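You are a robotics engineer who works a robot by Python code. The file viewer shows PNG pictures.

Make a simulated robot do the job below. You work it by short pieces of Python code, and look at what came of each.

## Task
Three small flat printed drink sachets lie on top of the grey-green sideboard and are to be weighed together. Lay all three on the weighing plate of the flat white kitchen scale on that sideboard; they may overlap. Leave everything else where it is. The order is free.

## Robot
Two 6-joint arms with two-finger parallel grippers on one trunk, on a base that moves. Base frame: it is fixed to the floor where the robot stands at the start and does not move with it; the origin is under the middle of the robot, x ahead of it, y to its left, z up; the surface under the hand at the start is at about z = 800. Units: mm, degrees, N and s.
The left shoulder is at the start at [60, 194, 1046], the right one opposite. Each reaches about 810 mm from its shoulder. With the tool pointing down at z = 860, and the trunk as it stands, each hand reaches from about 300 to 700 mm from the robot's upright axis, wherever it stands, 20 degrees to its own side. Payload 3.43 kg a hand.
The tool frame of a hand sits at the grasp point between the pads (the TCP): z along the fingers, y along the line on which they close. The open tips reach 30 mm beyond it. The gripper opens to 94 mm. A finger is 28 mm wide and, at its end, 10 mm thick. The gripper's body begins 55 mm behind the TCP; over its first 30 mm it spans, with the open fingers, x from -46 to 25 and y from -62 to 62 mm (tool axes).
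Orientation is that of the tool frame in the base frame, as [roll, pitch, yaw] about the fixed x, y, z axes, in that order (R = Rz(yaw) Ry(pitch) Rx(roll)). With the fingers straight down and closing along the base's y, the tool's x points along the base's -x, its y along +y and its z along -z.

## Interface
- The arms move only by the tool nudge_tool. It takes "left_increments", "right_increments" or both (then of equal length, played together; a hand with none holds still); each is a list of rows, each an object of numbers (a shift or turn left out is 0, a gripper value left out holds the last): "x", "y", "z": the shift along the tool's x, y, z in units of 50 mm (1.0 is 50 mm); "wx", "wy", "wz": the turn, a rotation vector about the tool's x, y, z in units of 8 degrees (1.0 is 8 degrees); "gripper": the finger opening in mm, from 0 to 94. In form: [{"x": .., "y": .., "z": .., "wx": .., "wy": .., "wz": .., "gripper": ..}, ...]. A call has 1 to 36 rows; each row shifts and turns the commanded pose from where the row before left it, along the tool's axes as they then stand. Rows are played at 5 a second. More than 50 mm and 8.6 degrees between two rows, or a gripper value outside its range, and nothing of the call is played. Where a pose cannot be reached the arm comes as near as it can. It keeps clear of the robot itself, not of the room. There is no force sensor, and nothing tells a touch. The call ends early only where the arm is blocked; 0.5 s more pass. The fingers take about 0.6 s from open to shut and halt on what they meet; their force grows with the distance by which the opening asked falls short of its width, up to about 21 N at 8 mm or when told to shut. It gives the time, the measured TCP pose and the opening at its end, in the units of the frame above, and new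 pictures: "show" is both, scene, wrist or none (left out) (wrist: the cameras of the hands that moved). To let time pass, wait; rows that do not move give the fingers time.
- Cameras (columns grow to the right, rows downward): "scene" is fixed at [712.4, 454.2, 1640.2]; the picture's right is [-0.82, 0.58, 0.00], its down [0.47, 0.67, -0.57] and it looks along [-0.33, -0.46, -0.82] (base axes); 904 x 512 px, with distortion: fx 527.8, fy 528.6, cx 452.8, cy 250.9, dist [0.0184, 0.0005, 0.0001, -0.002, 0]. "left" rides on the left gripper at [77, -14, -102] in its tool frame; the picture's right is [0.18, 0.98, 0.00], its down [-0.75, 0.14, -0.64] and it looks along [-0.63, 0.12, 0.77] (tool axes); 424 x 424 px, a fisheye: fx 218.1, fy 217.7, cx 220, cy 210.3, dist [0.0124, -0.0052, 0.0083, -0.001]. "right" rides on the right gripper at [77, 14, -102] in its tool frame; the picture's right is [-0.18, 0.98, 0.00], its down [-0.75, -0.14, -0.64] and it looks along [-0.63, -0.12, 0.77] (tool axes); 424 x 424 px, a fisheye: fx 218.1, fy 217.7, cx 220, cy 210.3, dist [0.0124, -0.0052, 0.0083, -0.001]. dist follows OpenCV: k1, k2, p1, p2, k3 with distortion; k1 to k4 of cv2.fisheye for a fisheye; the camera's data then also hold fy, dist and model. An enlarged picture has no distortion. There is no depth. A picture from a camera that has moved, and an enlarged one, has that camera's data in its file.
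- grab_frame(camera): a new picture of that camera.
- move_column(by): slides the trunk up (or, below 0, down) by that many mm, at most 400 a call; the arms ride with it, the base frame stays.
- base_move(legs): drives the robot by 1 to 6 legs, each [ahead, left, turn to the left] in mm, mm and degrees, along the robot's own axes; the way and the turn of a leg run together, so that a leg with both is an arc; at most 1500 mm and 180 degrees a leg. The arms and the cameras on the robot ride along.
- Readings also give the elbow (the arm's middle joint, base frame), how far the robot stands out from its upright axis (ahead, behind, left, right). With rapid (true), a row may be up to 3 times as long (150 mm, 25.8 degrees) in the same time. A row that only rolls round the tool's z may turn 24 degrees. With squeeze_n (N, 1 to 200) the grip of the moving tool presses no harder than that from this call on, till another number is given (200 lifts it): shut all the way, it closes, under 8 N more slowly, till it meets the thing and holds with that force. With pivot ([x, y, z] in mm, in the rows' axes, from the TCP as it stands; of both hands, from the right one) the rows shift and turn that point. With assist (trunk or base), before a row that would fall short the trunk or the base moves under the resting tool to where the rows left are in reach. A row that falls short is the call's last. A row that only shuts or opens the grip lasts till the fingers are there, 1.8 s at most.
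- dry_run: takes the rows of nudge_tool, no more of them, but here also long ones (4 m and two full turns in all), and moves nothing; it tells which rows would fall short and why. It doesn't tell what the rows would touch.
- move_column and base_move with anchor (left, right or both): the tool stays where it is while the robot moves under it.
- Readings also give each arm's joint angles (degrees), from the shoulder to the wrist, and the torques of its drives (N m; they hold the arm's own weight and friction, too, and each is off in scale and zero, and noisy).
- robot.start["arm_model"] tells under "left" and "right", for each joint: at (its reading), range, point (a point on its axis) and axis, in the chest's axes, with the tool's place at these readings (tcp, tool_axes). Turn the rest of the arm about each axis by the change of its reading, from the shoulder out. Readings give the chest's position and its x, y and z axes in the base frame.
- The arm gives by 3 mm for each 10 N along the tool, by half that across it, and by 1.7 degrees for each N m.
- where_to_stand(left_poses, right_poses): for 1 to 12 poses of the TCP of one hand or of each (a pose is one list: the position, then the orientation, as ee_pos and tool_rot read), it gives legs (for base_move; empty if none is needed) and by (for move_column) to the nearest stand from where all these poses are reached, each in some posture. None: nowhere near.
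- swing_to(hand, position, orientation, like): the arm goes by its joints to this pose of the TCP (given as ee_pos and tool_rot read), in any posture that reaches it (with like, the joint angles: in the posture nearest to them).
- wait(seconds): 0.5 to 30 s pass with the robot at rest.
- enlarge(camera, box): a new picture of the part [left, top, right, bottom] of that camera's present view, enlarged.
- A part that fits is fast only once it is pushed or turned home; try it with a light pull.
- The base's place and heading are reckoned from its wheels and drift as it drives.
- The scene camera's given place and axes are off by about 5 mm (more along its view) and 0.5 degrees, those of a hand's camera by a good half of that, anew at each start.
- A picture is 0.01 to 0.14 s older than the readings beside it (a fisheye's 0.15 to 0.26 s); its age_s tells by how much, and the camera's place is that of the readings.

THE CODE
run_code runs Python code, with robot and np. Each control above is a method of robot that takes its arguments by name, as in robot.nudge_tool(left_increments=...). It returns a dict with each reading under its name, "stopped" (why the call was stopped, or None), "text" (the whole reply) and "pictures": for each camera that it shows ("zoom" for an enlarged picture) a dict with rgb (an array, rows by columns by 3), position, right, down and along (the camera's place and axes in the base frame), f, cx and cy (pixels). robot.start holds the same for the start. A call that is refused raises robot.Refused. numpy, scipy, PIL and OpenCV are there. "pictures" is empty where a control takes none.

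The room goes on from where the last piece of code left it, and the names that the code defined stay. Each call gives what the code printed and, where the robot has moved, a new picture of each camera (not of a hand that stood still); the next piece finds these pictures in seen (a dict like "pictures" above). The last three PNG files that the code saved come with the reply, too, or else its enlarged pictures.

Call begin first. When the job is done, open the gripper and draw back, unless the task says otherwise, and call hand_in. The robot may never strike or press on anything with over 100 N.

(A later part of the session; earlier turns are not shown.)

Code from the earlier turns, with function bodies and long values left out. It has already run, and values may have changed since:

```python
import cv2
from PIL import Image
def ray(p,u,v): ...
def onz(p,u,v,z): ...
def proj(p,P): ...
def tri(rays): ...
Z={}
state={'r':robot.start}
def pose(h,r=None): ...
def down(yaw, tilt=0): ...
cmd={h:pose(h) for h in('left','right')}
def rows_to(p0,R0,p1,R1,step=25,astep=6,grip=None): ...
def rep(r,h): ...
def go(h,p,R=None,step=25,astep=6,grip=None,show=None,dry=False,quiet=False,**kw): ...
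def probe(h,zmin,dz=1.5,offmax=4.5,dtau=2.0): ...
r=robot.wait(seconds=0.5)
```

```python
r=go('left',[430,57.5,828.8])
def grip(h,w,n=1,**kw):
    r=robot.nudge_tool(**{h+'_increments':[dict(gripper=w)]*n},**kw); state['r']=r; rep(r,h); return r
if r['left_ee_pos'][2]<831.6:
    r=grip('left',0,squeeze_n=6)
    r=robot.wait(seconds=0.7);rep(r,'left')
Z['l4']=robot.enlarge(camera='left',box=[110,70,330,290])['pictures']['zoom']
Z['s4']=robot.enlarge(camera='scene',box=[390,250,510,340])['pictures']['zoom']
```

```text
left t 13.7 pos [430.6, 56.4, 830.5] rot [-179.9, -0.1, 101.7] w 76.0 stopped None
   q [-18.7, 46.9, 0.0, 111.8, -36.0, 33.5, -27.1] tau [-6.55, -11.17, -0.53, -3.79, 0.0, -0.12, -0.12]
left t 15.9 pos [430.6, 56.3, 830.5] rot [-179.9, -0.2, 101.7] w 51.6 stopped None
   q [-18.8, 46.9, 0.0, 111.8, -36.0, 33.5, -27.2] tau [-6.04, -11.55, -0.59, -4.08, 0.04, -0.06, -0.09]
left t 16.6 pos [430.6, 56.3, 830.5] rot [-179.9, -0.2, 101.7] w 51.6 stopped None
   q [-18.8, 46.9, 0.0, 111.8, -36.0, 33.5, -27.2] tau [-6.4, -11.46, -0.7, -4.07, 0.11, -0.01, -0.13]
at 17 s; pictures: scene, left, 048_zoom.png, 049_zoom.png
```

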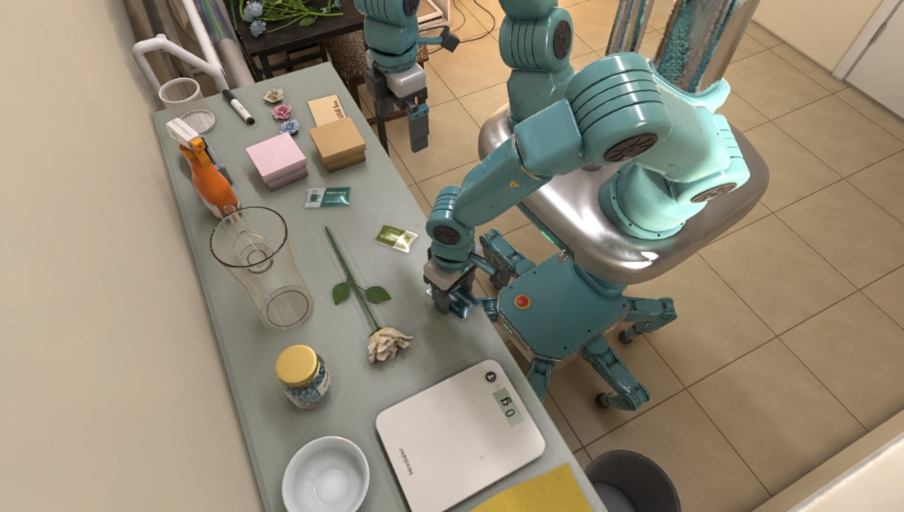

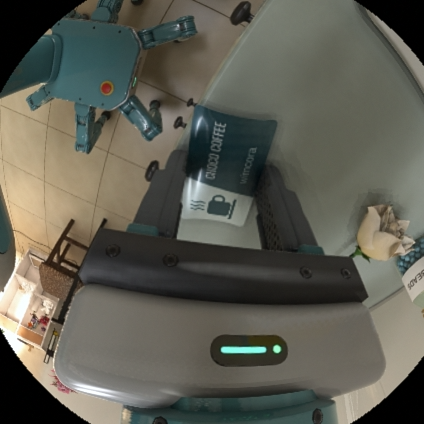

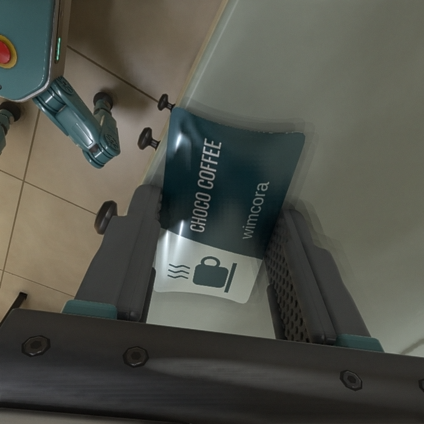

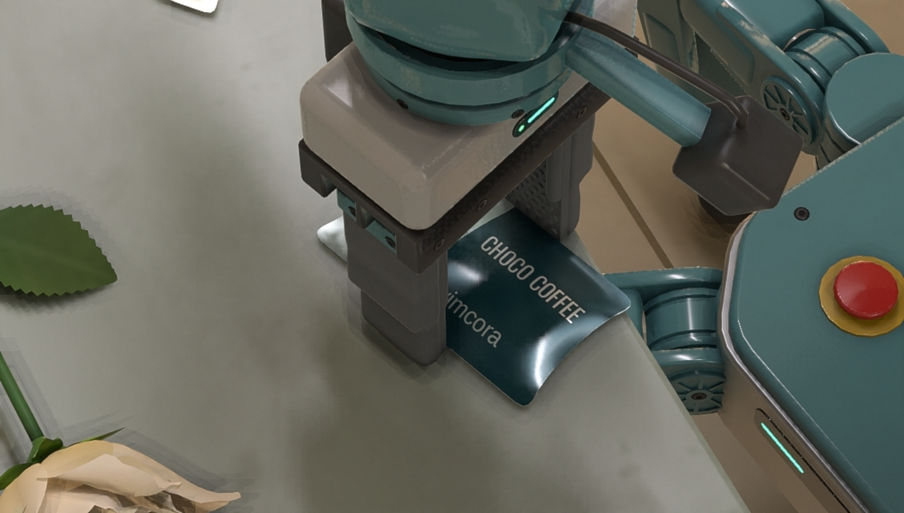

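```python
r=go('left',[430,57.5,838],step=3)
r=go('left',[450,62,850],step=6)
r=robot.wait(seconds=0.5);rep(r,'left')
Z['l4']=robot.enlarge(camera='left',box=[110,70,330,290])['pictures']['zoom']
Z['s4']=robot.enlarge(camera='scene',box=[380,250,500,340])['pictures']['zoom']
Z['sc']=robot.enlarge(camera='scene',box=[330,345,600,512])['pictures']['zoom']
```

```text
left t 17.9 pos [430.7, 56.7, 840.4] rot [-179.9, -0.2, 101.7] w 51.6 stopped None
   q [-19.2, 45.7, 0.0, 111.7, -34.7, 34.6, -28.2] tau [-5.29, -11.97, -0.49, -4.24, 0.15, 0.07, -0.16]
left t 19.1 pos [450.2, 60.0, 853.3] rot [-179.8, -0.2, 101.7] w 51.6 stopped None
   q [-18.3, 45.5, 0.0, 107.2, -31.5, 38.4, -33.1] tau [-6.15, -11.11, -0.82, -4.88, 0.1, 0.08, -0.16]
left t 19.6 pos [450.2, 59.8, 853.2] rot [-179.9, -0.2, 101.7] w 51.6 stopped None
   q [-18.3, 45.5, 0.0, 107.2, -31.6, 38.4, -33.1] tau [-6.22, -12.03, -0.53, -4.41, 0.07, -0.06, -0.11]
at 20 s; pictures: scene, left, 054_zoom.png, 055_zoom.png, 056_zoom.png
```

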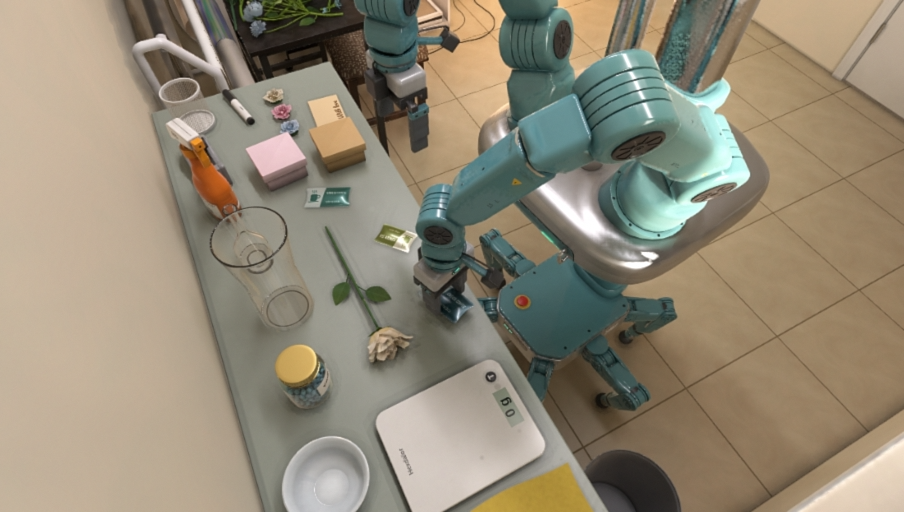

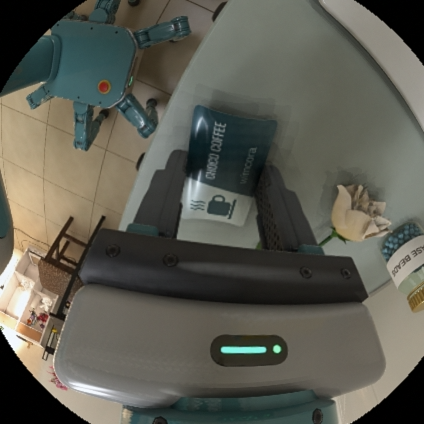

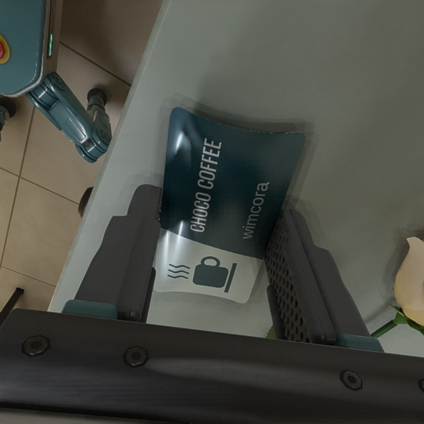

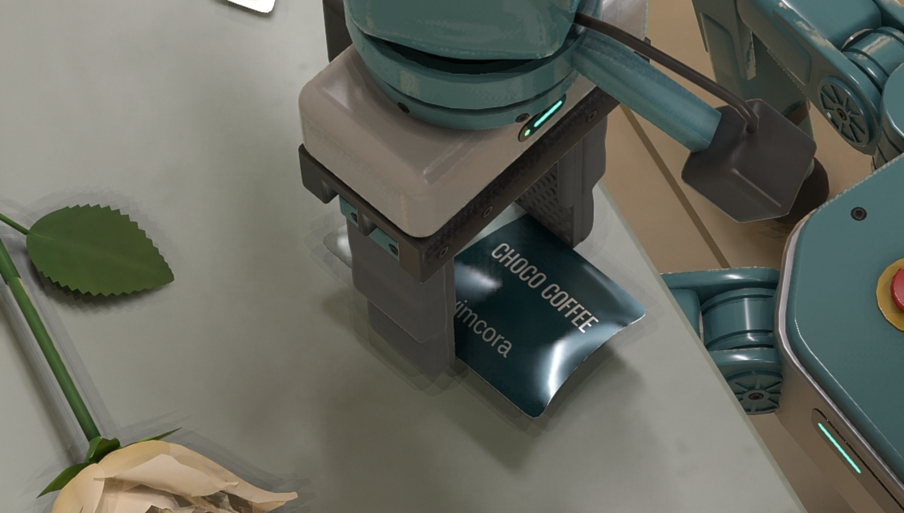

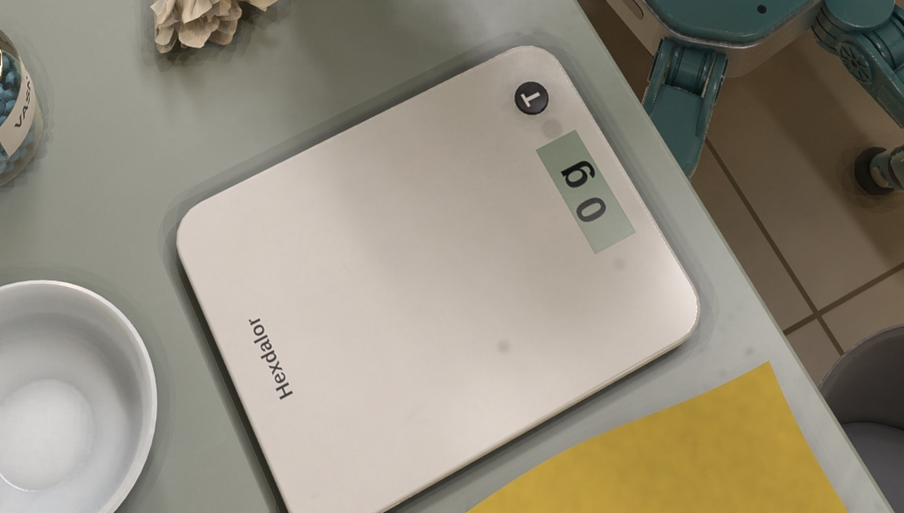

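```python
r=go('left',[460,70,900],step=12)
r=go('left',[530,250,900],down(-90),step=18)
r=robot.wait(seconds=0.5);rep(r,'left')
A=robot.grab_frame(camera='left')['pictures']['left']
Z['l5']=robot.enlarge(camera='left',box=[100,20,380,260])['pictures']['zoom']
Z['l6']=robot.enlarge(camera='left',box=[90,70,220,230])['pictures']['zoom']
```

```text
left t 21.7 pos [460.1, 69.5, 900.5] rot [-179.9, -0.2, 101.7] w 36.7 stopped None
   q [-19.0, 39.8, 0.0, 104.5, -26.9, 45.9, -38.7] tau [-6.05, -11.13, -0.79, -5.56, 0.16, 0.04, -0.17]
left t 24.4 pos [530.1, 250.4, 900.0] rot [-179.9, 0.4, 90.1] w 0.0 stopped None
   q [4.0, 39.7, 0.0, 88.9, -25.0, 52.9, -78.4] tau [-6.7, -12.25, -0.74, -6.22, -0.02, 0.0, -0.17]
left t 24.9 pos [530.1, 249.9, 900.1] rot [-179.9, 0.3, 90.1] w 0.0 stopped None
   q [4.0, 39.7, 0.0, 89.0, -25.1, 52.8, -78.3] tau [-6.89, -13.25, -0.62, -5.33, 0.08, -0.09, -0.08]
at 25 s; pictures: scene, left, 062_zoom.png, 063_zoom.png
```

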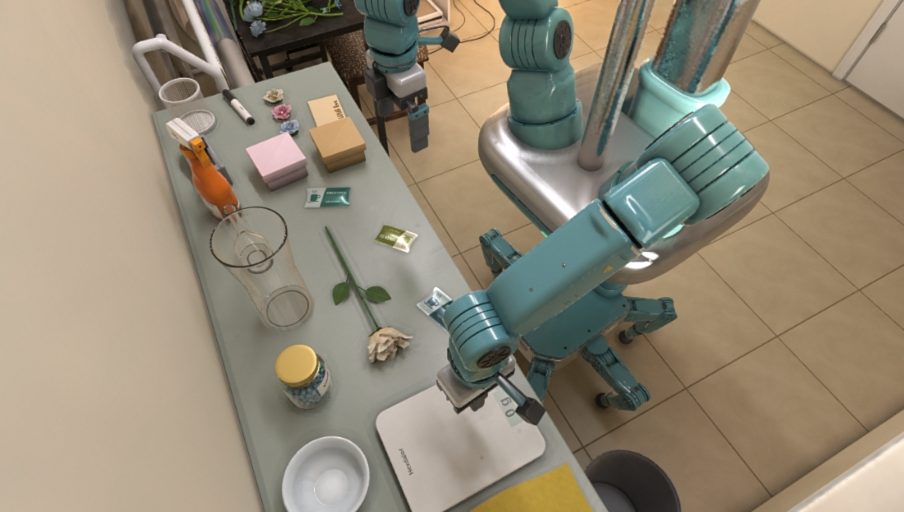

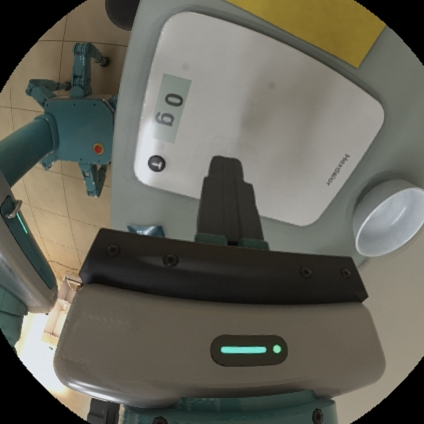

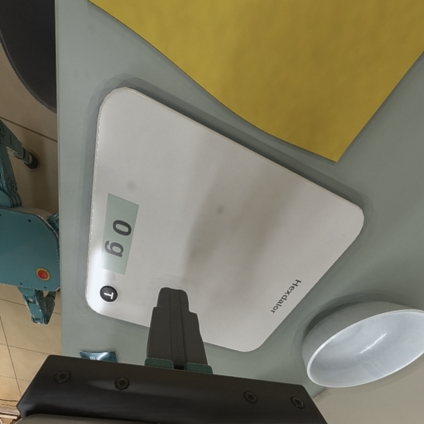

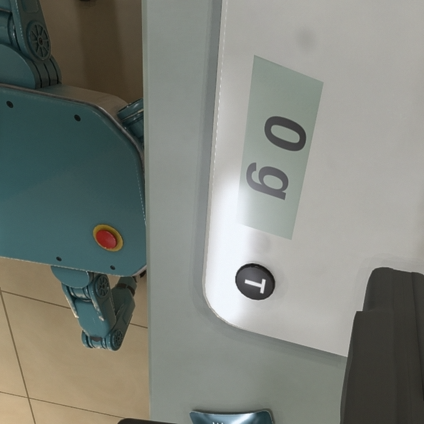

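```python
Z['tipc']=robot.enlarge(camera='left',box=[190,140,262,212])['pictures']['zoom']
r=grip('left',76)
r=go('left',[455,120,900],down(-78.5),step=25)
r=robot.wait(seconds=0.5);rep(r,'left')
Z['l7']=robot.enlarge(camera='left',box=[120,130,200,210])['pictures']['zoom']
Z['l8']=robot.enlarge(camera='left',box=[160,120,280,240])['pictures']['zoom']
```

```text
left t 25.6 pos [530.1, 249.9, 900.0] rot [-179.9, 0.3, 90.1] w 75.9 stopped None
   q [4.0, 39.6, 0.0, 89.0, -25.1, 52.8, -78.3] tau [-6.68, -12.76, -0.9, -5.61, 0.08, -0.05, -0.1]
left t 27.5 pos [454.3, 118.9, 901.7] rot [-179.9, 0.1, 101.4] w 75.9 stopped None
   q [-12.9, 35.1, 0.0, 109.2, -28.4, 44.0, -43.5] tau [-6.93, -11.35, -0.83, -5.2, 0.02, 0.1, -0.12]
left t 28.0 pos [454.3, 118.8, 902.1] rot [-180.0, 0.1, 101.4] w 75.9 stopped None
   q [-13.0, 35.1, 0.0, 109.2, -28.5, 44.0, -43.5] tau [-6.11, -11.2, -0.77, -4.8, 0.11, -0.1, -0.07]
at 28 s; pictures: scene, left, 065_zoom.png, 069_zoom.png, 070_zoom.png
```

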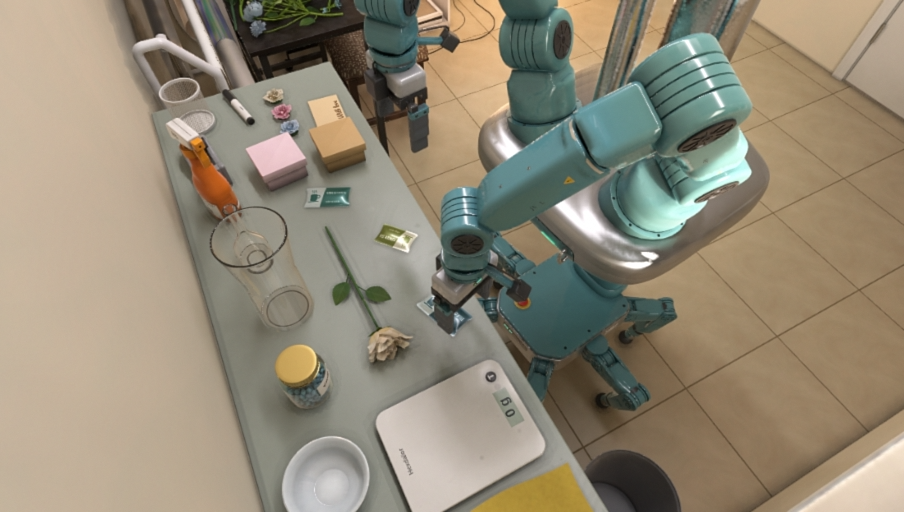

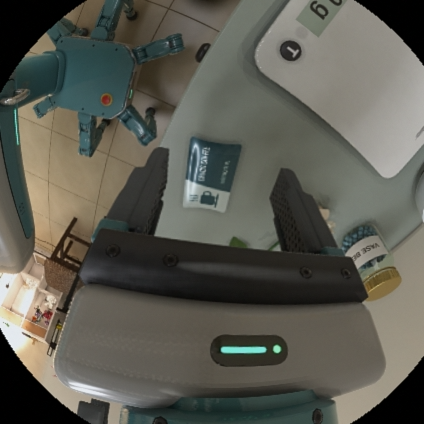

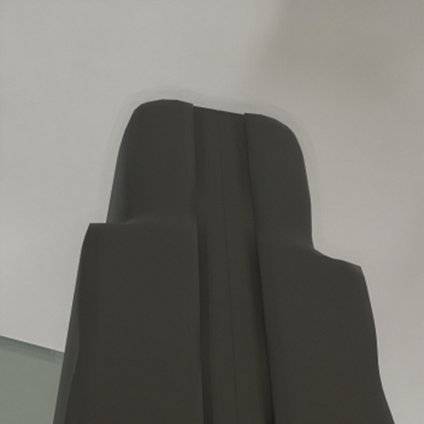

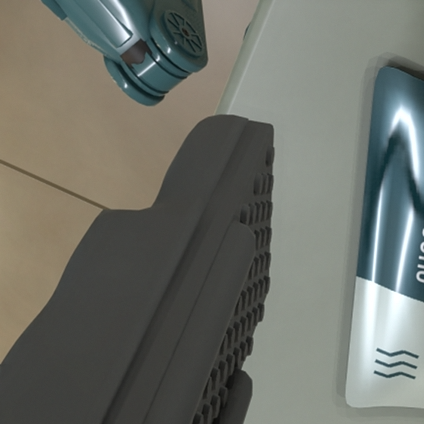

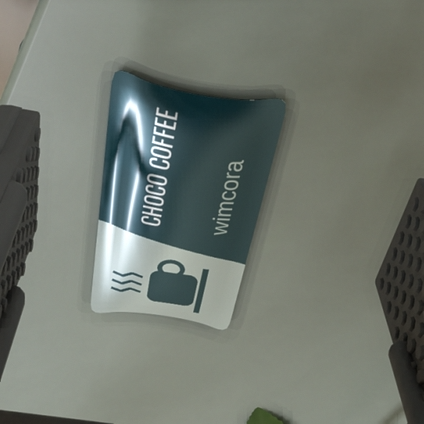

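```python
import os,glob
print(os.getcwd(), sorted(glob.glob('*'))[:100])
```

```text
/workdir/runs/start0 ['now.json', 'pics', 'printed.txt']
at 28 s; pictures: none, as the robot has not moved
```

```python
fs=sorted(glob.glob('pics/*'));print(fs)
a=np.array(Image.open([f for f in fs if '048' in f][0]).convert('RGB'));b=np.array(Image.open([f for f in fs if '054' in f][0]).convert('RGB'))
ga,gb=[cv2.cvtColor(x,cv2.COLOR_RGB2GRAY) for x in(a,b)]
pts=np.array([[208,145],[200,190],[196,225],[262,190],[248,230],[178,270],[208,270],[228,285],[135,355],[352,380]],np.float32)
q,st,e=cv2.calcOpticalFlowPyrLK(ga,gb,pts,None,winSize=(21,21),maxLevel=1)
print(np.c_[pts,(q-pts)*10])
Image.fromarray(np.hstack([cv2.resize(x[90:320,120:330],None,fx=3,fy=3,interpolation=cv2.INTER_CUBIC) for x in(a,b)])).save('cmp.png')
```

```text
['pics/000_left.json', 'pics/000_left.png', 'pics/000_right.json', 'pics/000_right.png', 'pics/000_scene.json', 'pics/000_scene.png', 'pics/001_left.json', 'pics/001_left.png', 'pics/001_right.json', 'pics/001_right.png', 'pics/001_scene.json', 'pics/001_scene.png', 'pics/002_zoom.json', 'pics/002_zoom.png', 'pics/003_zoom.json', 'pics/003_zoom.png', 'pics/004_zoom.json', 'pics/004_zoom.png', 'pics/005_zoom.json', 'pics/005_zoom.png', 'pics/006_zoom.json', 'pics/006_zoom.png', 'pics/007_zoom.json', 'pics/007_zoom.png', 'pics/010_left.json', 'pics/010_left.png', 'pics/010_right.json', 'pics/010_right.png', 'pics/010_scene.json', 'pics/010_scene.png', 'pics/011_zoom.json', 'pics/011_zoom.png', 'pics/014_zoom.json', 'pics/014_zoom.png', 'pics/015_zoom.json', 'pics/015_zoom.png', 'pics/016_left.json', 'pics/016_left.png', 'pics/016_right.json', 'pics/016_right.png', 'pics/016_scene.json', 'pics/016_scene.png', 'pics/018_left.json', 'pics/018_left.png', 'pics/018_right.json',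 'pics/018_right.png', 'pics/018_scene.json', 'pics/018_scene.png', 'pics/021_zoom.json', 'pics/021_zoom.png', 'pics/022_zoom.json', 'pics/022_zoom.png', 'pics/023_zoom.json', 'pics/023_zoom.png', 'pics/024_left.json', 'pics/024_left.png', 'pics/024_right.json', 'pics/024_right.png', 'pics/024_scene.json', 'pics/024_scene.png', 'pics/028_zoom.json', 'pics/028_zoom.png', 'pics/029_zoom.json', 'pics/029_zoom.png', 'pics/030_left.json', 'pics/030_left.png', 'pics/030_right.json', 'pics/030_right.png', 'pics/030_scene.json', 'pics/030_scene.png', 'pics/039_zoom.json', 'pics/039_zoom.png', 'pics/040_zoom.json', 'pics/040_zoom.png', 'pics/041_left.json', 'pics/041_left.png', 'pics/041_right.json', 'pics/041_right.png', 'pics/041_scene.json', 'pics/041_scene.png', 'pics/044_left.json', 'pics/044_left.png', 'pics/044_right.json', 'pics/044_right.png', 'pics/044_scene.json', 'pics/044_scene.png', 'pics/048_zoom.json', 'pics/048_zoom.png', 'pics/049_zoom.json', 'pics/049_zoom.png', 'pics/050_left.json', 'pics/050_left.png', 'pics/050_right.json', 'pics/050_right.png', 'pics/050_scene.json', 'pics/050_scene.png', 'pics/054_zoom.json', 'pics/054_zoom.png', 'pics/055_zoom.json', 'pics/055_zoom.png', 'pics/056_zoom.json', 'pics/056_zoom.png', 'pics/057_left.json', 'pics/057_left.png', 'pics/057_right.json', 'pics/057_right.png', 'pics/057_scene.json', 'pics/057_scene.png', 'pics/061_left.json', 'pics/061_left.png', 'pics/062_zoom.json', 'pics/062_zoom.png', 'pics/063_zoom.json', 'pics/063_zoom.png', 'pics/064_left.json', 'pics/064_left.png', 'pics/064_right.json', 'pics/064_right.png', 'pics/064_scene.json', 'pics/064_scene.png', 'pics/065_zoom.json', 'pics/065_zoom.png', 'pics/069_zoom.json', 'pics/069_zoom.png', 'pics/070_zoom.json', 'pics/070_zoom.png', 'pics/071_left.json', 'pics/071_left.png',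 'pics/071_right.json', 'pics/071_right.png', 'pics/071_scene.json', 'pics/071_scene.png']
Traceback (most recent call last):
  File "code16", line 3, in <module>
    a=np.array(Image.open([f for f in fs if '048' in f][0]).convert('RGB'));b=np.array(Image.open([f for f in fs if '054' in f][0]).convert('RGB'))
               ~~~~~~~~~~^^^^^^^^^^^^^^^^^^^^^^^^^^^^^^^^^^
PIL.UnidentifiedImageError: cannot identify image file 'pics/048_zoom.json'
at 28 s; pictures: none, as the robot has not moved
```

```python
a=np.array(Image.open('pics/048_zoom.png').convert('RGB'));b=np.array(Image.open('pics/054_zoom.png').convert('RGB'))
ga,gb=[cv2.cvtColor(x,cv2.COLOR_RGB2GRAY) for x in(a,b)]
pts=np.array([[208,145],[200,190],[196,225],[262,190],[248,230],[178,270],[208,270],[228,285],[135,355],[352,380]],np.float32)
q,st,e=cv2.calcOpticalFlowPyrLK(ga,gb,pts,None,winSize=(21,21),maxLevel=1)
print(np.c_[pts,(q-pts)*10])
Image.fromarray(np.hstack([cv2.resize(x[90:320,120:330],None,fx=3,fy=3,interpolation=cv2.INTER_CUBIC) for x in(a,b)])).save('cmp.png')
```

```text
[[208.  145.    0.1   0.3]
 [200.  190.    0.5   0. ]
 [196.  225.   -1.1   0.2]
 [262.  190.    0.2  -0.1]
 [248.  230.   -1.9  -0.6]
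 [178.  270.   -2.6  -0.8]
 [208.  270.   -1.5  -2.4]
 [228.  285.   -1.3   5.5]
 [135.  355.    0.5  -1.4]
 [352.  380.    1.4   3. ]]
at 28 s; pictures: cmp.png
```

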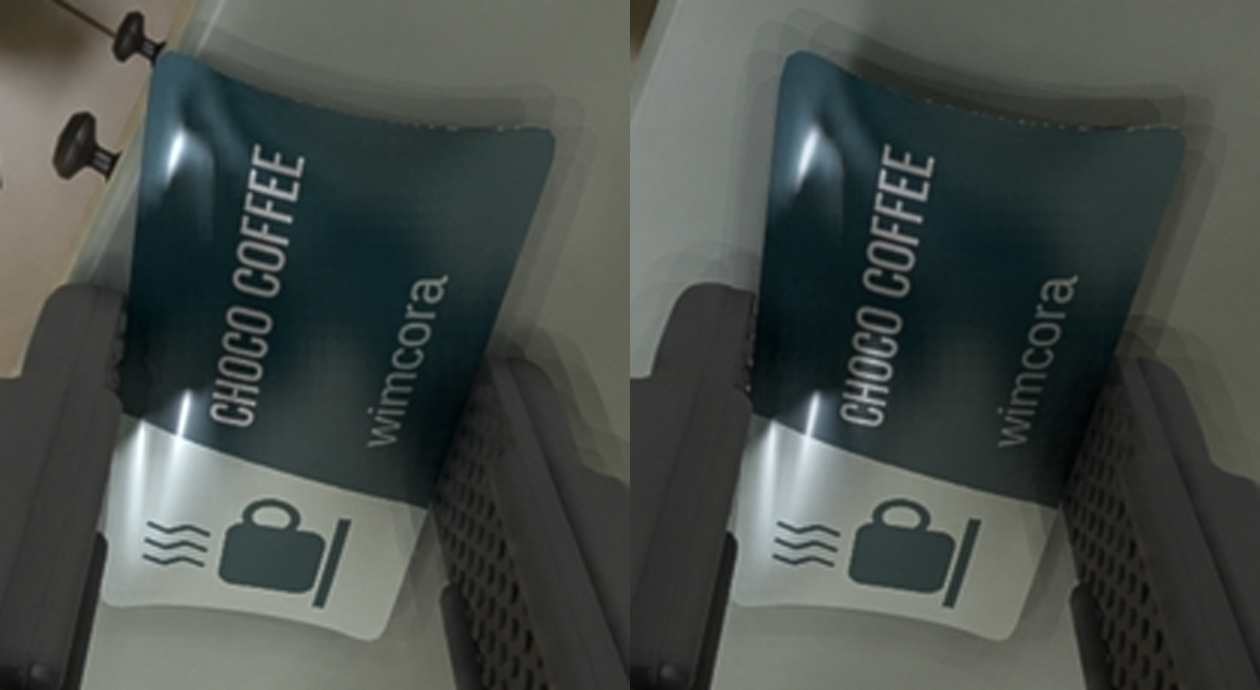

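```python
def zoom_at(h,P,half=55,name=None):
    fr=robot.grab_frame(camera=h)['pictures'][h]
    u,v=proj(fr,P)
    box=[int(max(0,u-half)),int(max(0,v-half)),int(min(424,u+half)),int(min(424,v+half))]
    z=robot.enlarge(camera=h,box=box)['pictures']['zoom']
    if name: Z[name]=z
    return z
cs=[onz(Z['l8'],*uv,800) for uv in[(90,312),(115,68),(288,98),(227,331)]]
print(cs,np.mean(cs,0))
c=np.mean(cs,0)
r=go('left',[c[0],c[1]-60,860],down(-78.5),grip=94);robot.wait(seconds=0.5)
zoom_at('left',c,62,'m1')
r=go('left',[c[0],c[1]+15,860]);robot.wait(seconds=0.5)
zoom_at('left',c,62,'m2')
r=go('left',[c[0]+50,c[1]-30,865],down(-78.5));robot.wait(seconds=0.5)
zoom_at('left',c,62,'m3')
```

```text
[array([445.3,  20. , 800. ]), array([427.2, 111.3, 800. ]), array([477.6, 122. , 800. ]), array([496.3,  30.6, 800. ])] [461.6  71.  800. ]
left t 29.5 pos [461.2, 10.1, 861.8] rot [-180.0, 0.0, 101.4] w 94.1 stopped None
   q [-24.1, 49.6, 0.0, 99.5, -27.4, 42.7, -32.3] tau [-5.84, -13.15, -0.5, -4.72, 0.05, -0.15, -0.16]
left t 31.1 pos [462.0, 84.6, 860.3] rot [-180.0, 0.2, 101.4] w 94.1 stopped None
   q [-15.1, 43.6, 0.0, 106.2, -30.8, 39.7, -38.0] tau [-5.78, -11.21, -0.46, -4.8, -0.02, 0.07, -0.15]
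left t 32.7 pos [513.3, 40.8, 866.1] rot [-179.9, 0.0, 101.4] w 94.1 stopped None
   q [-18.7, 52.2, 0.0, 88.8, -25.4, 48.6, -41.4] tau [-6.46, -13.7, -0.59, -5.02, 0.03, -0.15, -0.05]
at 33 s; pictures: scene, left, 075_zoom.png, 079_zoom.png, 083_zoom.png
```

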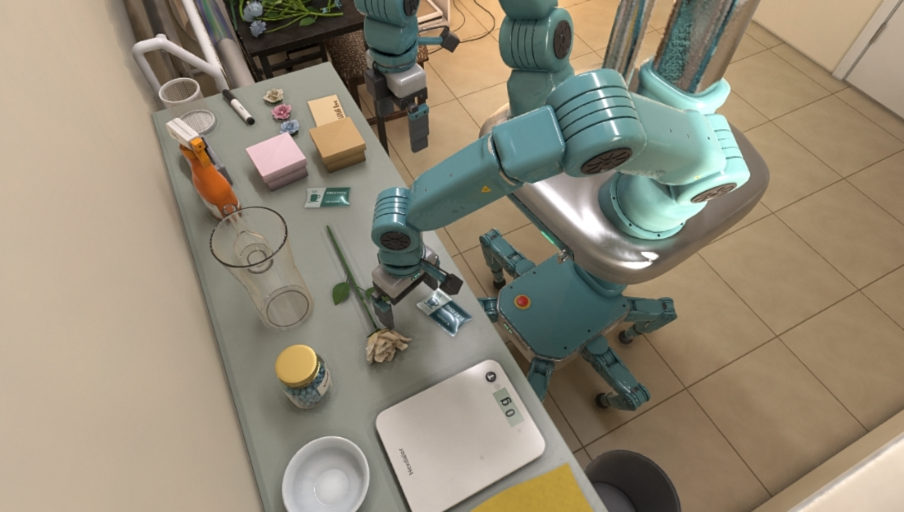

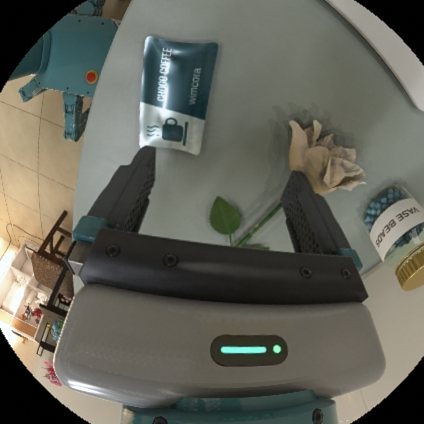

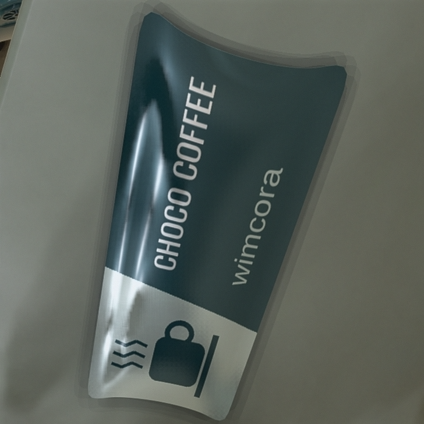

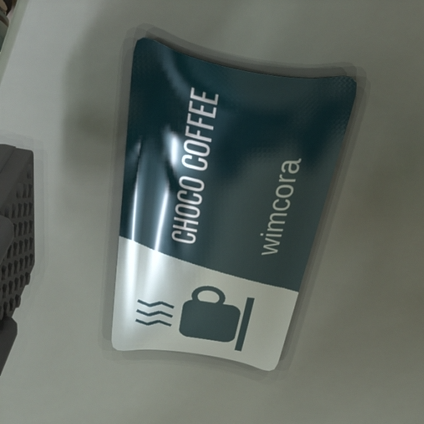

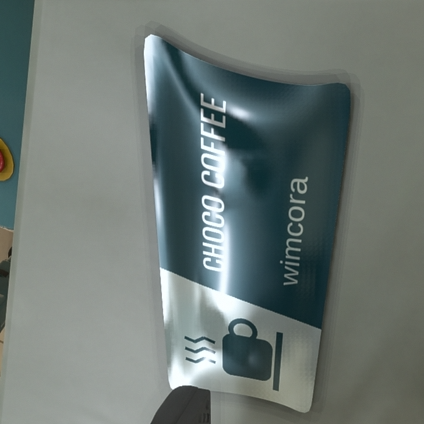

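```python
r=go('left',[c[0]+30,c[1]-34,880],step=6)
r=go('left',[c[0],c[1],900],step=12)
robot.wait(seconds=0.5)
Z['s5']=robot.enlarge(camera='scene',box=[280,200,520,380])['pictures']['zoom']
now=robot.grab_frame(camera='scene')['pictures']['scene']['rgb']; st0=robot.start['pictures']['scene']['rgb']
Image.fromarray(np.hstack([cv2.resize(x[210:380,300:430],None,fx=4,fy=4,interpolation=cv2.INTER_CUBIC) for x in(st0,now)])).save('cmp.png')
F={'splitL':dict(m1=(105,267),m2=(119,237),m3=(160,269),l8=(99,221)),
'splitR':dict(m1=(258,333),m2=(299,292),m3=(321,329),l8=(245,264)),
'cNL':dict(m1=(147,10),m2=(135,36),m3=(143,32),l8=(115,68)),
'cNR':dict(m1=(348,66),m2=(357,77),m3=(351,84),l8=(288,98)),
'cFR':dict(m1=(224,422),m2=(275,372),m3=(310,414),l8=(227,331)),
'cFL':dict(m1=(87,396),m2=(111,349),l8=(90,312)),
'handle':dict(m1=(179,333),m2=(208,297),m3=(241,330),l8=(171,269)),
'w':dict(m1=(240,277),m2=(269,248),m3=(291,279),l8=(220,229)),
}
for n,cc in F.items(): print(n,tri([ray(Z[k],*cc[k]) for k in cc]))
```

```text
left t 34.7 pos [492.3, 37.1, 880.8] rot [-180.0, 0.1, 101.4] w 94.1 stopped None
   q [-20.5, 48.5, 0.0, 93.8, -25.5, 47.8, -39.2] tau [-6.25, -13.16, -0.5, -4.99, -0.04, -0.15, -0.06]
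left t 36.1 pos [461.3, 70.9, 901.6] rot [179.9, 0.2, 101.4] w 94.1 stopped None
   q [-18.7, 39.8, 0.0, 104.4, -26.8, 45.6, -39.4] tau [-6.13, -11.05, -0.66, -5.67, 0.16, 0.04, -0.14]
splitL (array([437.2,  61.5, 803.6]), [0.3, 0.5, 0.2, 0.4])
splitR (array([489.7,  63.1, 802.9]), [0.6, 0.5, 0.2, 0.7])
cNL (array([427.4, 112. , 803.9]), [0.8, 1.0, 0.1, 0.8])
cNR (array([476.9, 122.3, 802.4]), [0.2, 1.0, 0.4, 0.5])
cFR (array([496. ,  31.9, 802.1]), [0.2, 0.4, 0.4, 0.4])
cFL (array([445.1,  23.1, 804.1]), [0.3, 0.3, 0.4])
handle (array([465.3,  54.1, 806.8]), [0.3, 0.4, 0.1, 0.4])
w (array([475.6,  74.3, 804.7]), [0.4, 0.8, 0.5, 0.5])
at 37 s; pictures: scene, left, cmp.png
```

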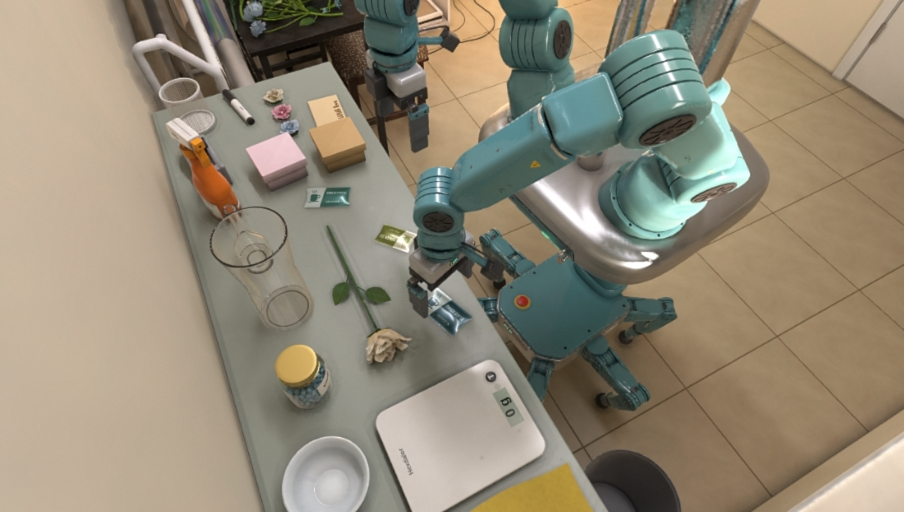

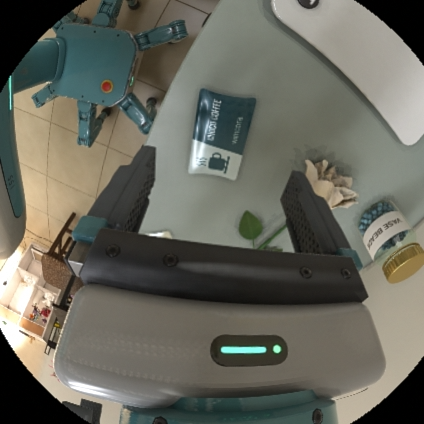

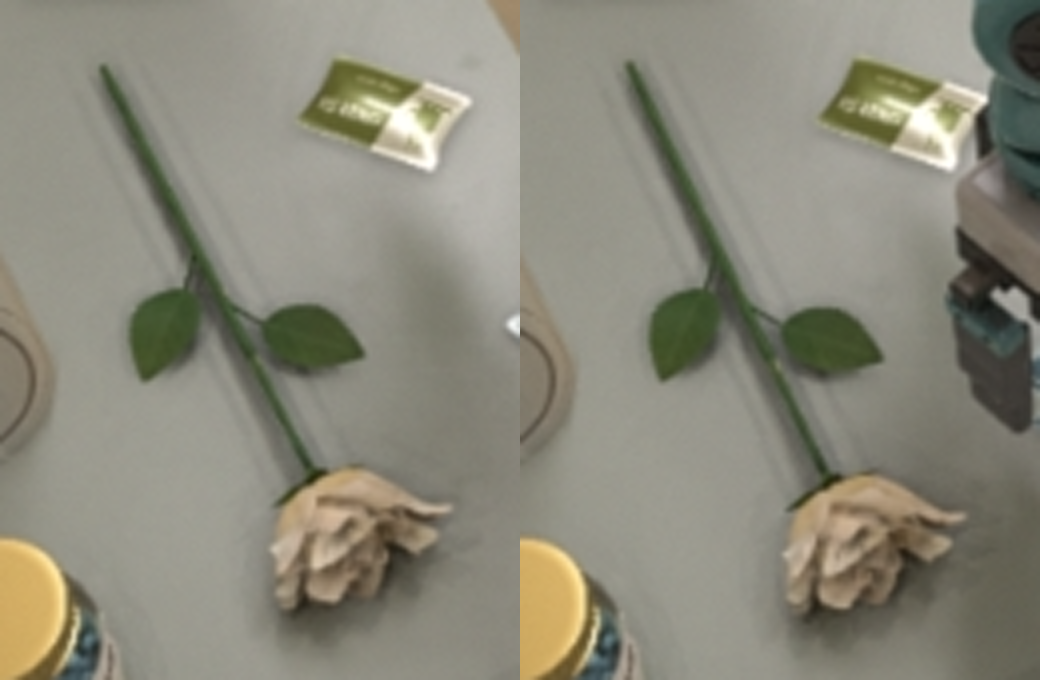

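```python
print('rose petal',[onz(robot.start['pictures']['scene'],411,338,z) for z in(800,825,850)])
r=go('left',[461.3,73,845],down(-78.7),step=14,grip=70)
r=go('left',[461.3,73,834],step=5)
log=probe('left',825,dz=1.2,offmax=3.8,dtau=1.8)
Z['l4']=robot.enlarge(camera='left',box=[140,90,310,260])['pictures']['zoom']
Z['s4']=robot.enlarge(camera='scene',box=[400,280,490,345])['pictures']['zoom']
```

```text
rose petal [array([543.2,  87.8, 800. ]), array([548.2,  98.7, 825. ]), array([553.3, 109.6, 850. ])]
left t 37.9 pos [461.8, 71.7, 845.9] rot [-179.9, 0.2, 101.3] w 75.8 stopped None
   q [-16.1, 46.4, 0.0, 105.5, -31.7, 38.4, -35.7] tau [-6.14, -11.5, -0.7, -4.94, 0.13, 0.06, -0.18]
left t 39.0 pos [462.0, 73.1, 833.7] rot [-179.8, 0.1, 101.4] w 70.2 stopped None
   q [-15.5, 47.8, 0.0, 105.4, -32.8, 37.1, -34.9] tau [-6.44, -11.78, -0.75, -4.07, -0.02, -0.11, -0.06]
832.8 [462.4  72.7 833.2] off 0.4 [-179.8, 0.1, 101.4] [-6.36, -12.38, -0.71, -3.97, 0.05, -0.13, -0.05]
831.6 [461.6  71.8 833. ] off 1.4 [-179.8, 0.1, 101.3] [-6.32, -11.66, -0.75, -4.07, -0.03, -0.15, -0.12]
830.4 [460.6  73.  832.3] off 1.9 [-179.8, 0.1, 101.3] [-6.26, -12.01, -0.77, -4.03, 0.0, -0.17, -0.04]
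829.2 [462.2  71.7 830.6] off 1.4 [-179.8, 0.1, 101.4] [-6.7, -11.9, -0.77, -4.54, 0.02, -0.07, -0.09]
828.0 [462.2  71.7 830.2] off 2.2 [-179.8, 0.1, 101.4] [-6.11, -11.65, -0.58, -3.79, -0.02, -0.15, -0.05]
826.8 [462.2  71.7 830.1] off 3.3 [-180.0, 0.1, 101.4] [-5.46, -10.1, -0.76, -3.74, -0.04, -0.35, -0.08]
at 42 s; pictures: scene, left, 099_zoom.png, 100_zoom.png
```

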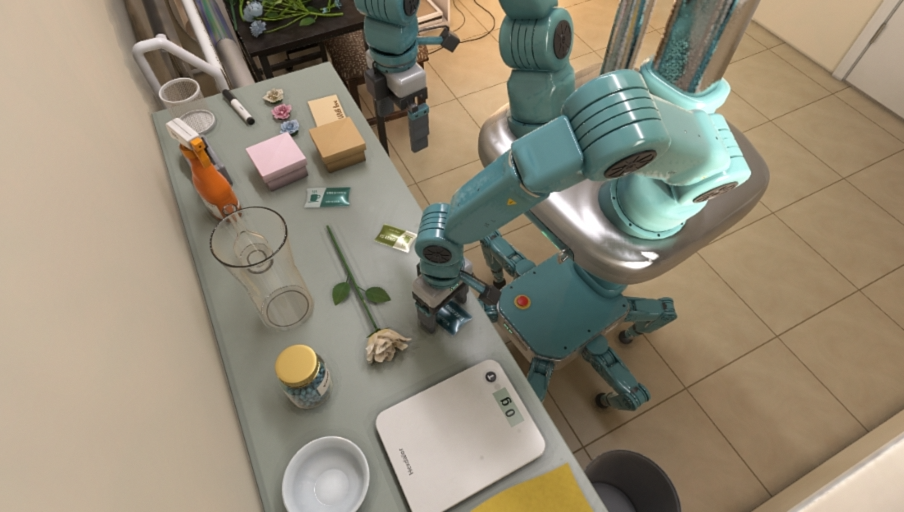

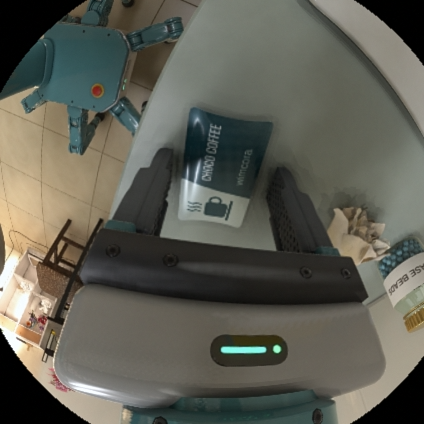

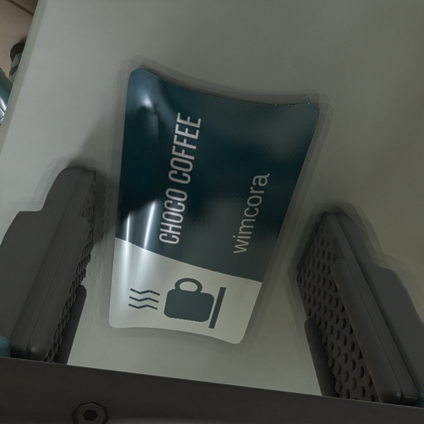

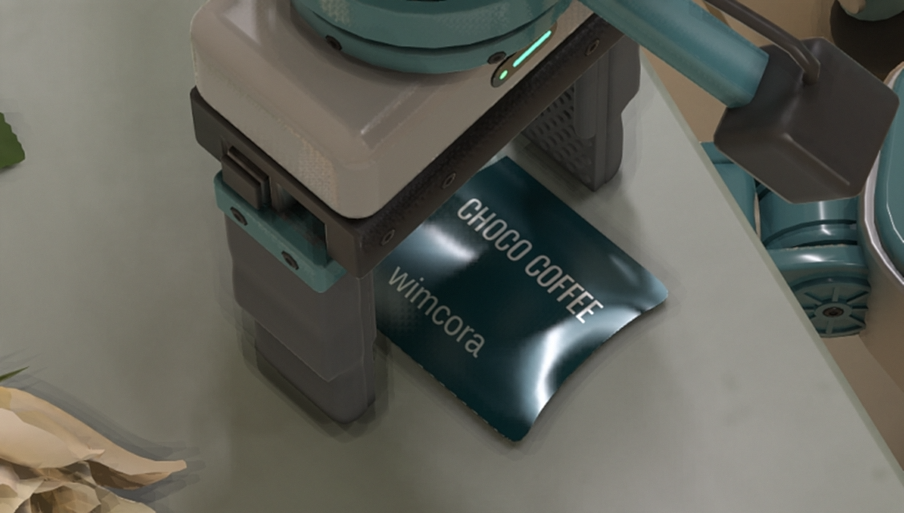

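```python
r=go('left',[461.3,73,827.4])
r=grip('left',0,squeeze_n=8)
r=robot.wait(seconds=0.5);rep(r,'left')
h0=robot.enlarge(camera='left',box=[140,90,310,260])['pictures']['zoom']
r=go('left',[461.3,73,835],step=2)
r=robot.wait(seconds=4);rep(r,'left')
h1=robot.enlarge(camera='left',box=[140,90,310,260])['pictures']['zoom']
for p in ([461.3,98,835],[461.3,73,840],[461.3,73,834],[461.3,73,846],[461.3,73,835]):
    if r['left_width']<48: break
    r=go('left',p,step=12)
h2=robot.enlarge(camera='left',box=[140,90,310,260])['pictures']['zoom']
```

```text
left t 42.2 pos [462.2, 71.6, 830.1] rot [-180.0, 0.1, 101.3] w 70.2 stopped None
   q [-15.4, 48.5, 0.0, 105.4, -33.6, 36.5, -34.2] tau [-5.07, -11.63, -0.89, -2.93, -0.02, 0.38, 0.02]
left t 43.6 pos [461.4, 72.0, 829.0] rot [180.0, 0.0, 101.5] w 51.5 stopped None
   q [-15.4, 48.4, 0.0, 105.6, -33.8, 36.4, -34.0] tau [-5.58, -10.78, -0.51, -3.54, 0.1, 0.06, -0.15]
left t 44.1 pos [461.4, 72.0, 829.0] rot [180.0, 0.0, 101.5] w 51.5 stopped None
   q [-15.4, 48.4, 0.0, 105.6, -33.7, 36.4, -34.0] tau [-5.74, -10.83, -0.69, -3.76, 0.02, 0.01, -0.12]
left t 45.2 pos [461.6, 72.7, 835.4] rot [180.0, 0.0, 101.5] w 51.5 stopped None
   q [-15.7, 47.5, 0.0, 105.8, -33.1, 37.1, -34.5] tau [-7.1, -12.26, -0.67, -4.58, 0.15, 0.07, -0.19]
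left t 49.2 pos [461.8, 72.7, 835.4] rot [180.0, 0.0, 101.5] w 51.5 stopped None
   q [-15.7, 47.5, 0.0, 105.7, -33.2, 37.1, -34.5] tau [-6.39, -12.13, -0.57, -4.53, 0.07, -0.01, -0.1]
left t 50.3 pos [460.4, 98.0, 835.7] rot [180.0, 0.1, 101.5] w 51.5 stopped None
   q [-12.5, 45.7, 0.0, 107.5, -34.3, 36.3, -36.5] tau [-7.05, -11.43, -0.92, -4.92, 0.07, 0.06, -0.1]
left t 51.5 pos [459.8, 72.0, 841.4] rot [180.0, 0.0, 101.5] w 51.5 stopped None
   q [-16.0, 46.8, 0.0, 105.9, -32.6, 37.7, -34.8] tau [-5.8, -11.88, -0.64, -4.33, 0.12, -0.1, -0.19]
left t 52.0 pos [461.5, 73.6, 835.2] rot [180.0, 0.0, 101.5] w 51.5 stopped None
   q [-15.6, 47.6, 0.0, 105.8, -33.3, 36.9, -34.4] tau [-6.17, -11.79, -0.69, -4.51, 0.02, -0.15, -0.11]
left t 52.7 pos [460.3, 72.7, 848.3] rot [180.0, 0.0, 101.5] w 51.5 stopped None
   q [-16.2, 46.1, 0.0, 105.8, -32.0, 38.4, -35.3] tau [-6.9, -11.52, -0.68, -4.81, 0.12, 0.07, -0.15]
left t 53.4 pos [461.0, 72.4, 836.8] rot [180.0, 0.0, 101.5] w 51.5 stopped None
   q [-15.8, 47.4, 0.0, 105.9, -33.1, 37.1, -34.4] tau [-5.99, -12.56, -0.56, -3.88, -0.04, -0.14, -0.09]
at 53 s; pictures: scene, left, 105_zoom.png, 108_zoom.png, 114_zoom.png
```

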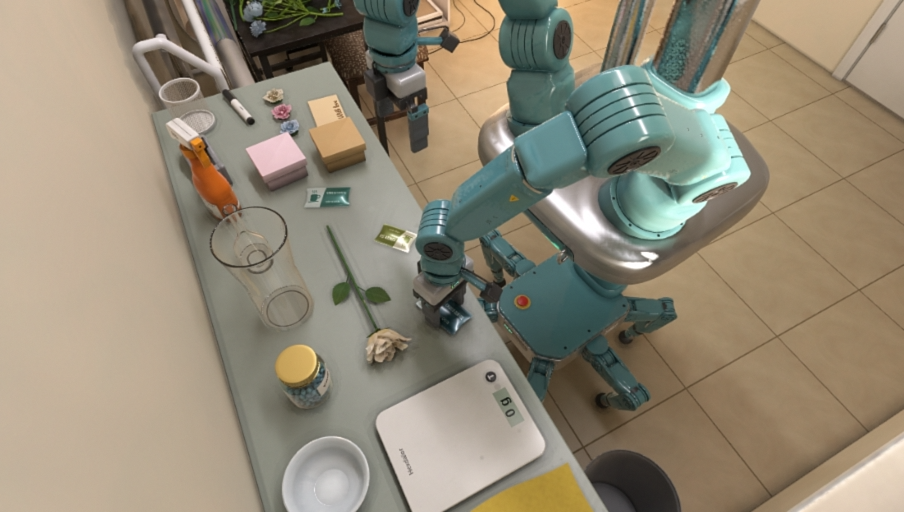

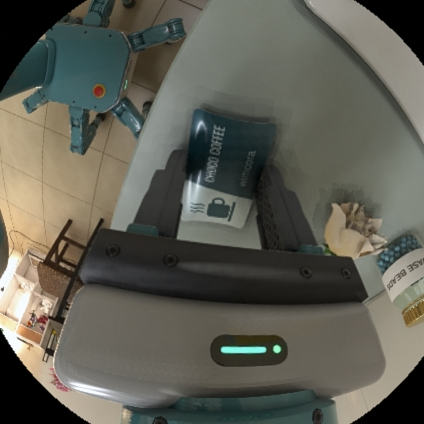

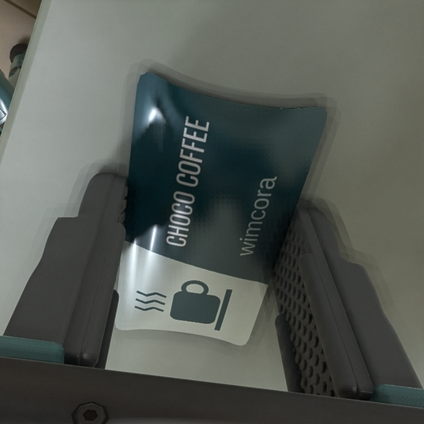

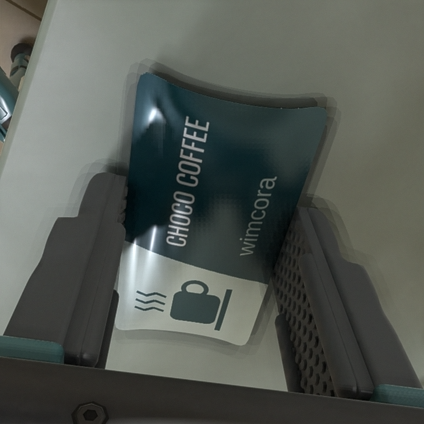

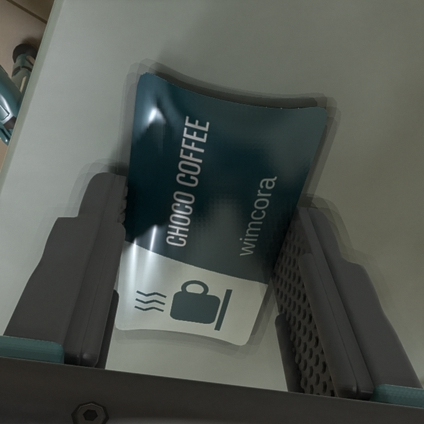

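```python
import json
def loadpic(n):
    d=json.load(open('pics/%s.json'%n)); d={k:(np.array(v) if isinstance(v,list) else v) for k,v in d.items()}
    d['rgb']=np.array(Image.open('pics/%s.png'%n).convert('RGB')); return d
L71=loadpic('071_left'); print({k:v for k,v in L71.items() if k!='rgb'})
L0=robot.start['pictures']['left']
print('T',tri([ray(Z['l6'],255,281),ray(L71,290.5,50.5),ray(L0,281.5,171.5)]))
print('T',tri([ray(Z['l6'],255,281),ray(L71,290.5,50.5)]))
print('T',tri([ray(Z['l6'],255,281),ray(L71,290.5,50.5),ray(Z['sc'],531,98)]))
print('disp',tri([ray(Z['l6'],291,239),ray(L71,320,37)]),tri([ray(Z['l6'],238,224),ray(L71,296,19)]))
for z in (815,820):
    print(z,'disp',[onz(Z['l6'],*uv,z) for uv in[(254,55),(323,83),(291,239),(238,224)]])
    print(' outline',[onz(Z['l5'],*uv,z) for uv in[(97,130),(87,280),(110,317),(235,349),(275,329),(360,231),(350,201),(140,92)]])
Image.fromarray(cv2.resize(L71['rgb'][0:200,224:424],None,fx=4,fy=4,interpolation=cv2.INTER_CUBIC)).save('cmp.png')
```

```text
{'position': array([ 425. ,  192.3, 1004.2]), 'right': array([ 0.9,  0.4, -0. ]), 'down': array([ 0.3, -0.7,  0.6]), 'along': array([ 0.2, -0.6, -0.8]), 'f': 218.1, 'cx': 220.0, 'cy': 210.3, 'fy': 217.7, 'dist': array([ 0., -0.,  0., -0.]), 'model': 'fisheye', 'age_s': 0.237}
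T (array([472.3, 221. , 816.4]), [1.2, 1.9, 2.0])
T (array([473.1, 221.7, 819.5]), [0.3, 0.3])
T (array([474.5, 223.3, 815.9]), [3.7, 1.1, 4.5])
disp (array([488.9, 245.4, 820.9]), [0.1, 0.1]) (array([465.8, 247.9, 820.1]), [1.0, 1.0])
815 disp [array([472.5, 306.3, 815. ]), array([496.7, 302.6, 815. ]), array([488.1, 242.7, 815. ]), array([465.2, 245.1, 815. ])]
 outline [array([465.6, 339. , 815. ]), array([451.1, 229.9, 815. ]), array([473.9, 188.5, 815. ]), array([636.7, 167.7, 815. ]), array([670.7, 208.3, 815. ]), array([685.4, 319.4, 815. ]), array([660.4, 336.3, 815. ]), array([492.1, 360.3, 815. ])]
820 disp [array([473.7, 306.8, 820. ]), array([497.2, 303.3, 820. ]), array([488.8, 244.9, 820. ]), array([466.6, 247.3, 820. ])]
 outline [array([467. , 338.7, 820. ]), array([452.9, 232.5, 820. ]), array([475. , 192.2, 820. ]), array([633.5, 171.9, 820. ]), array([666.6, 211.4, 820. ]), array([680.9, 319.6, 820. ]), array([656.6, 336. , 820. ]), array([492.8, 359.3, 820. ])]
at 53 s; pictures: cmp.png
```

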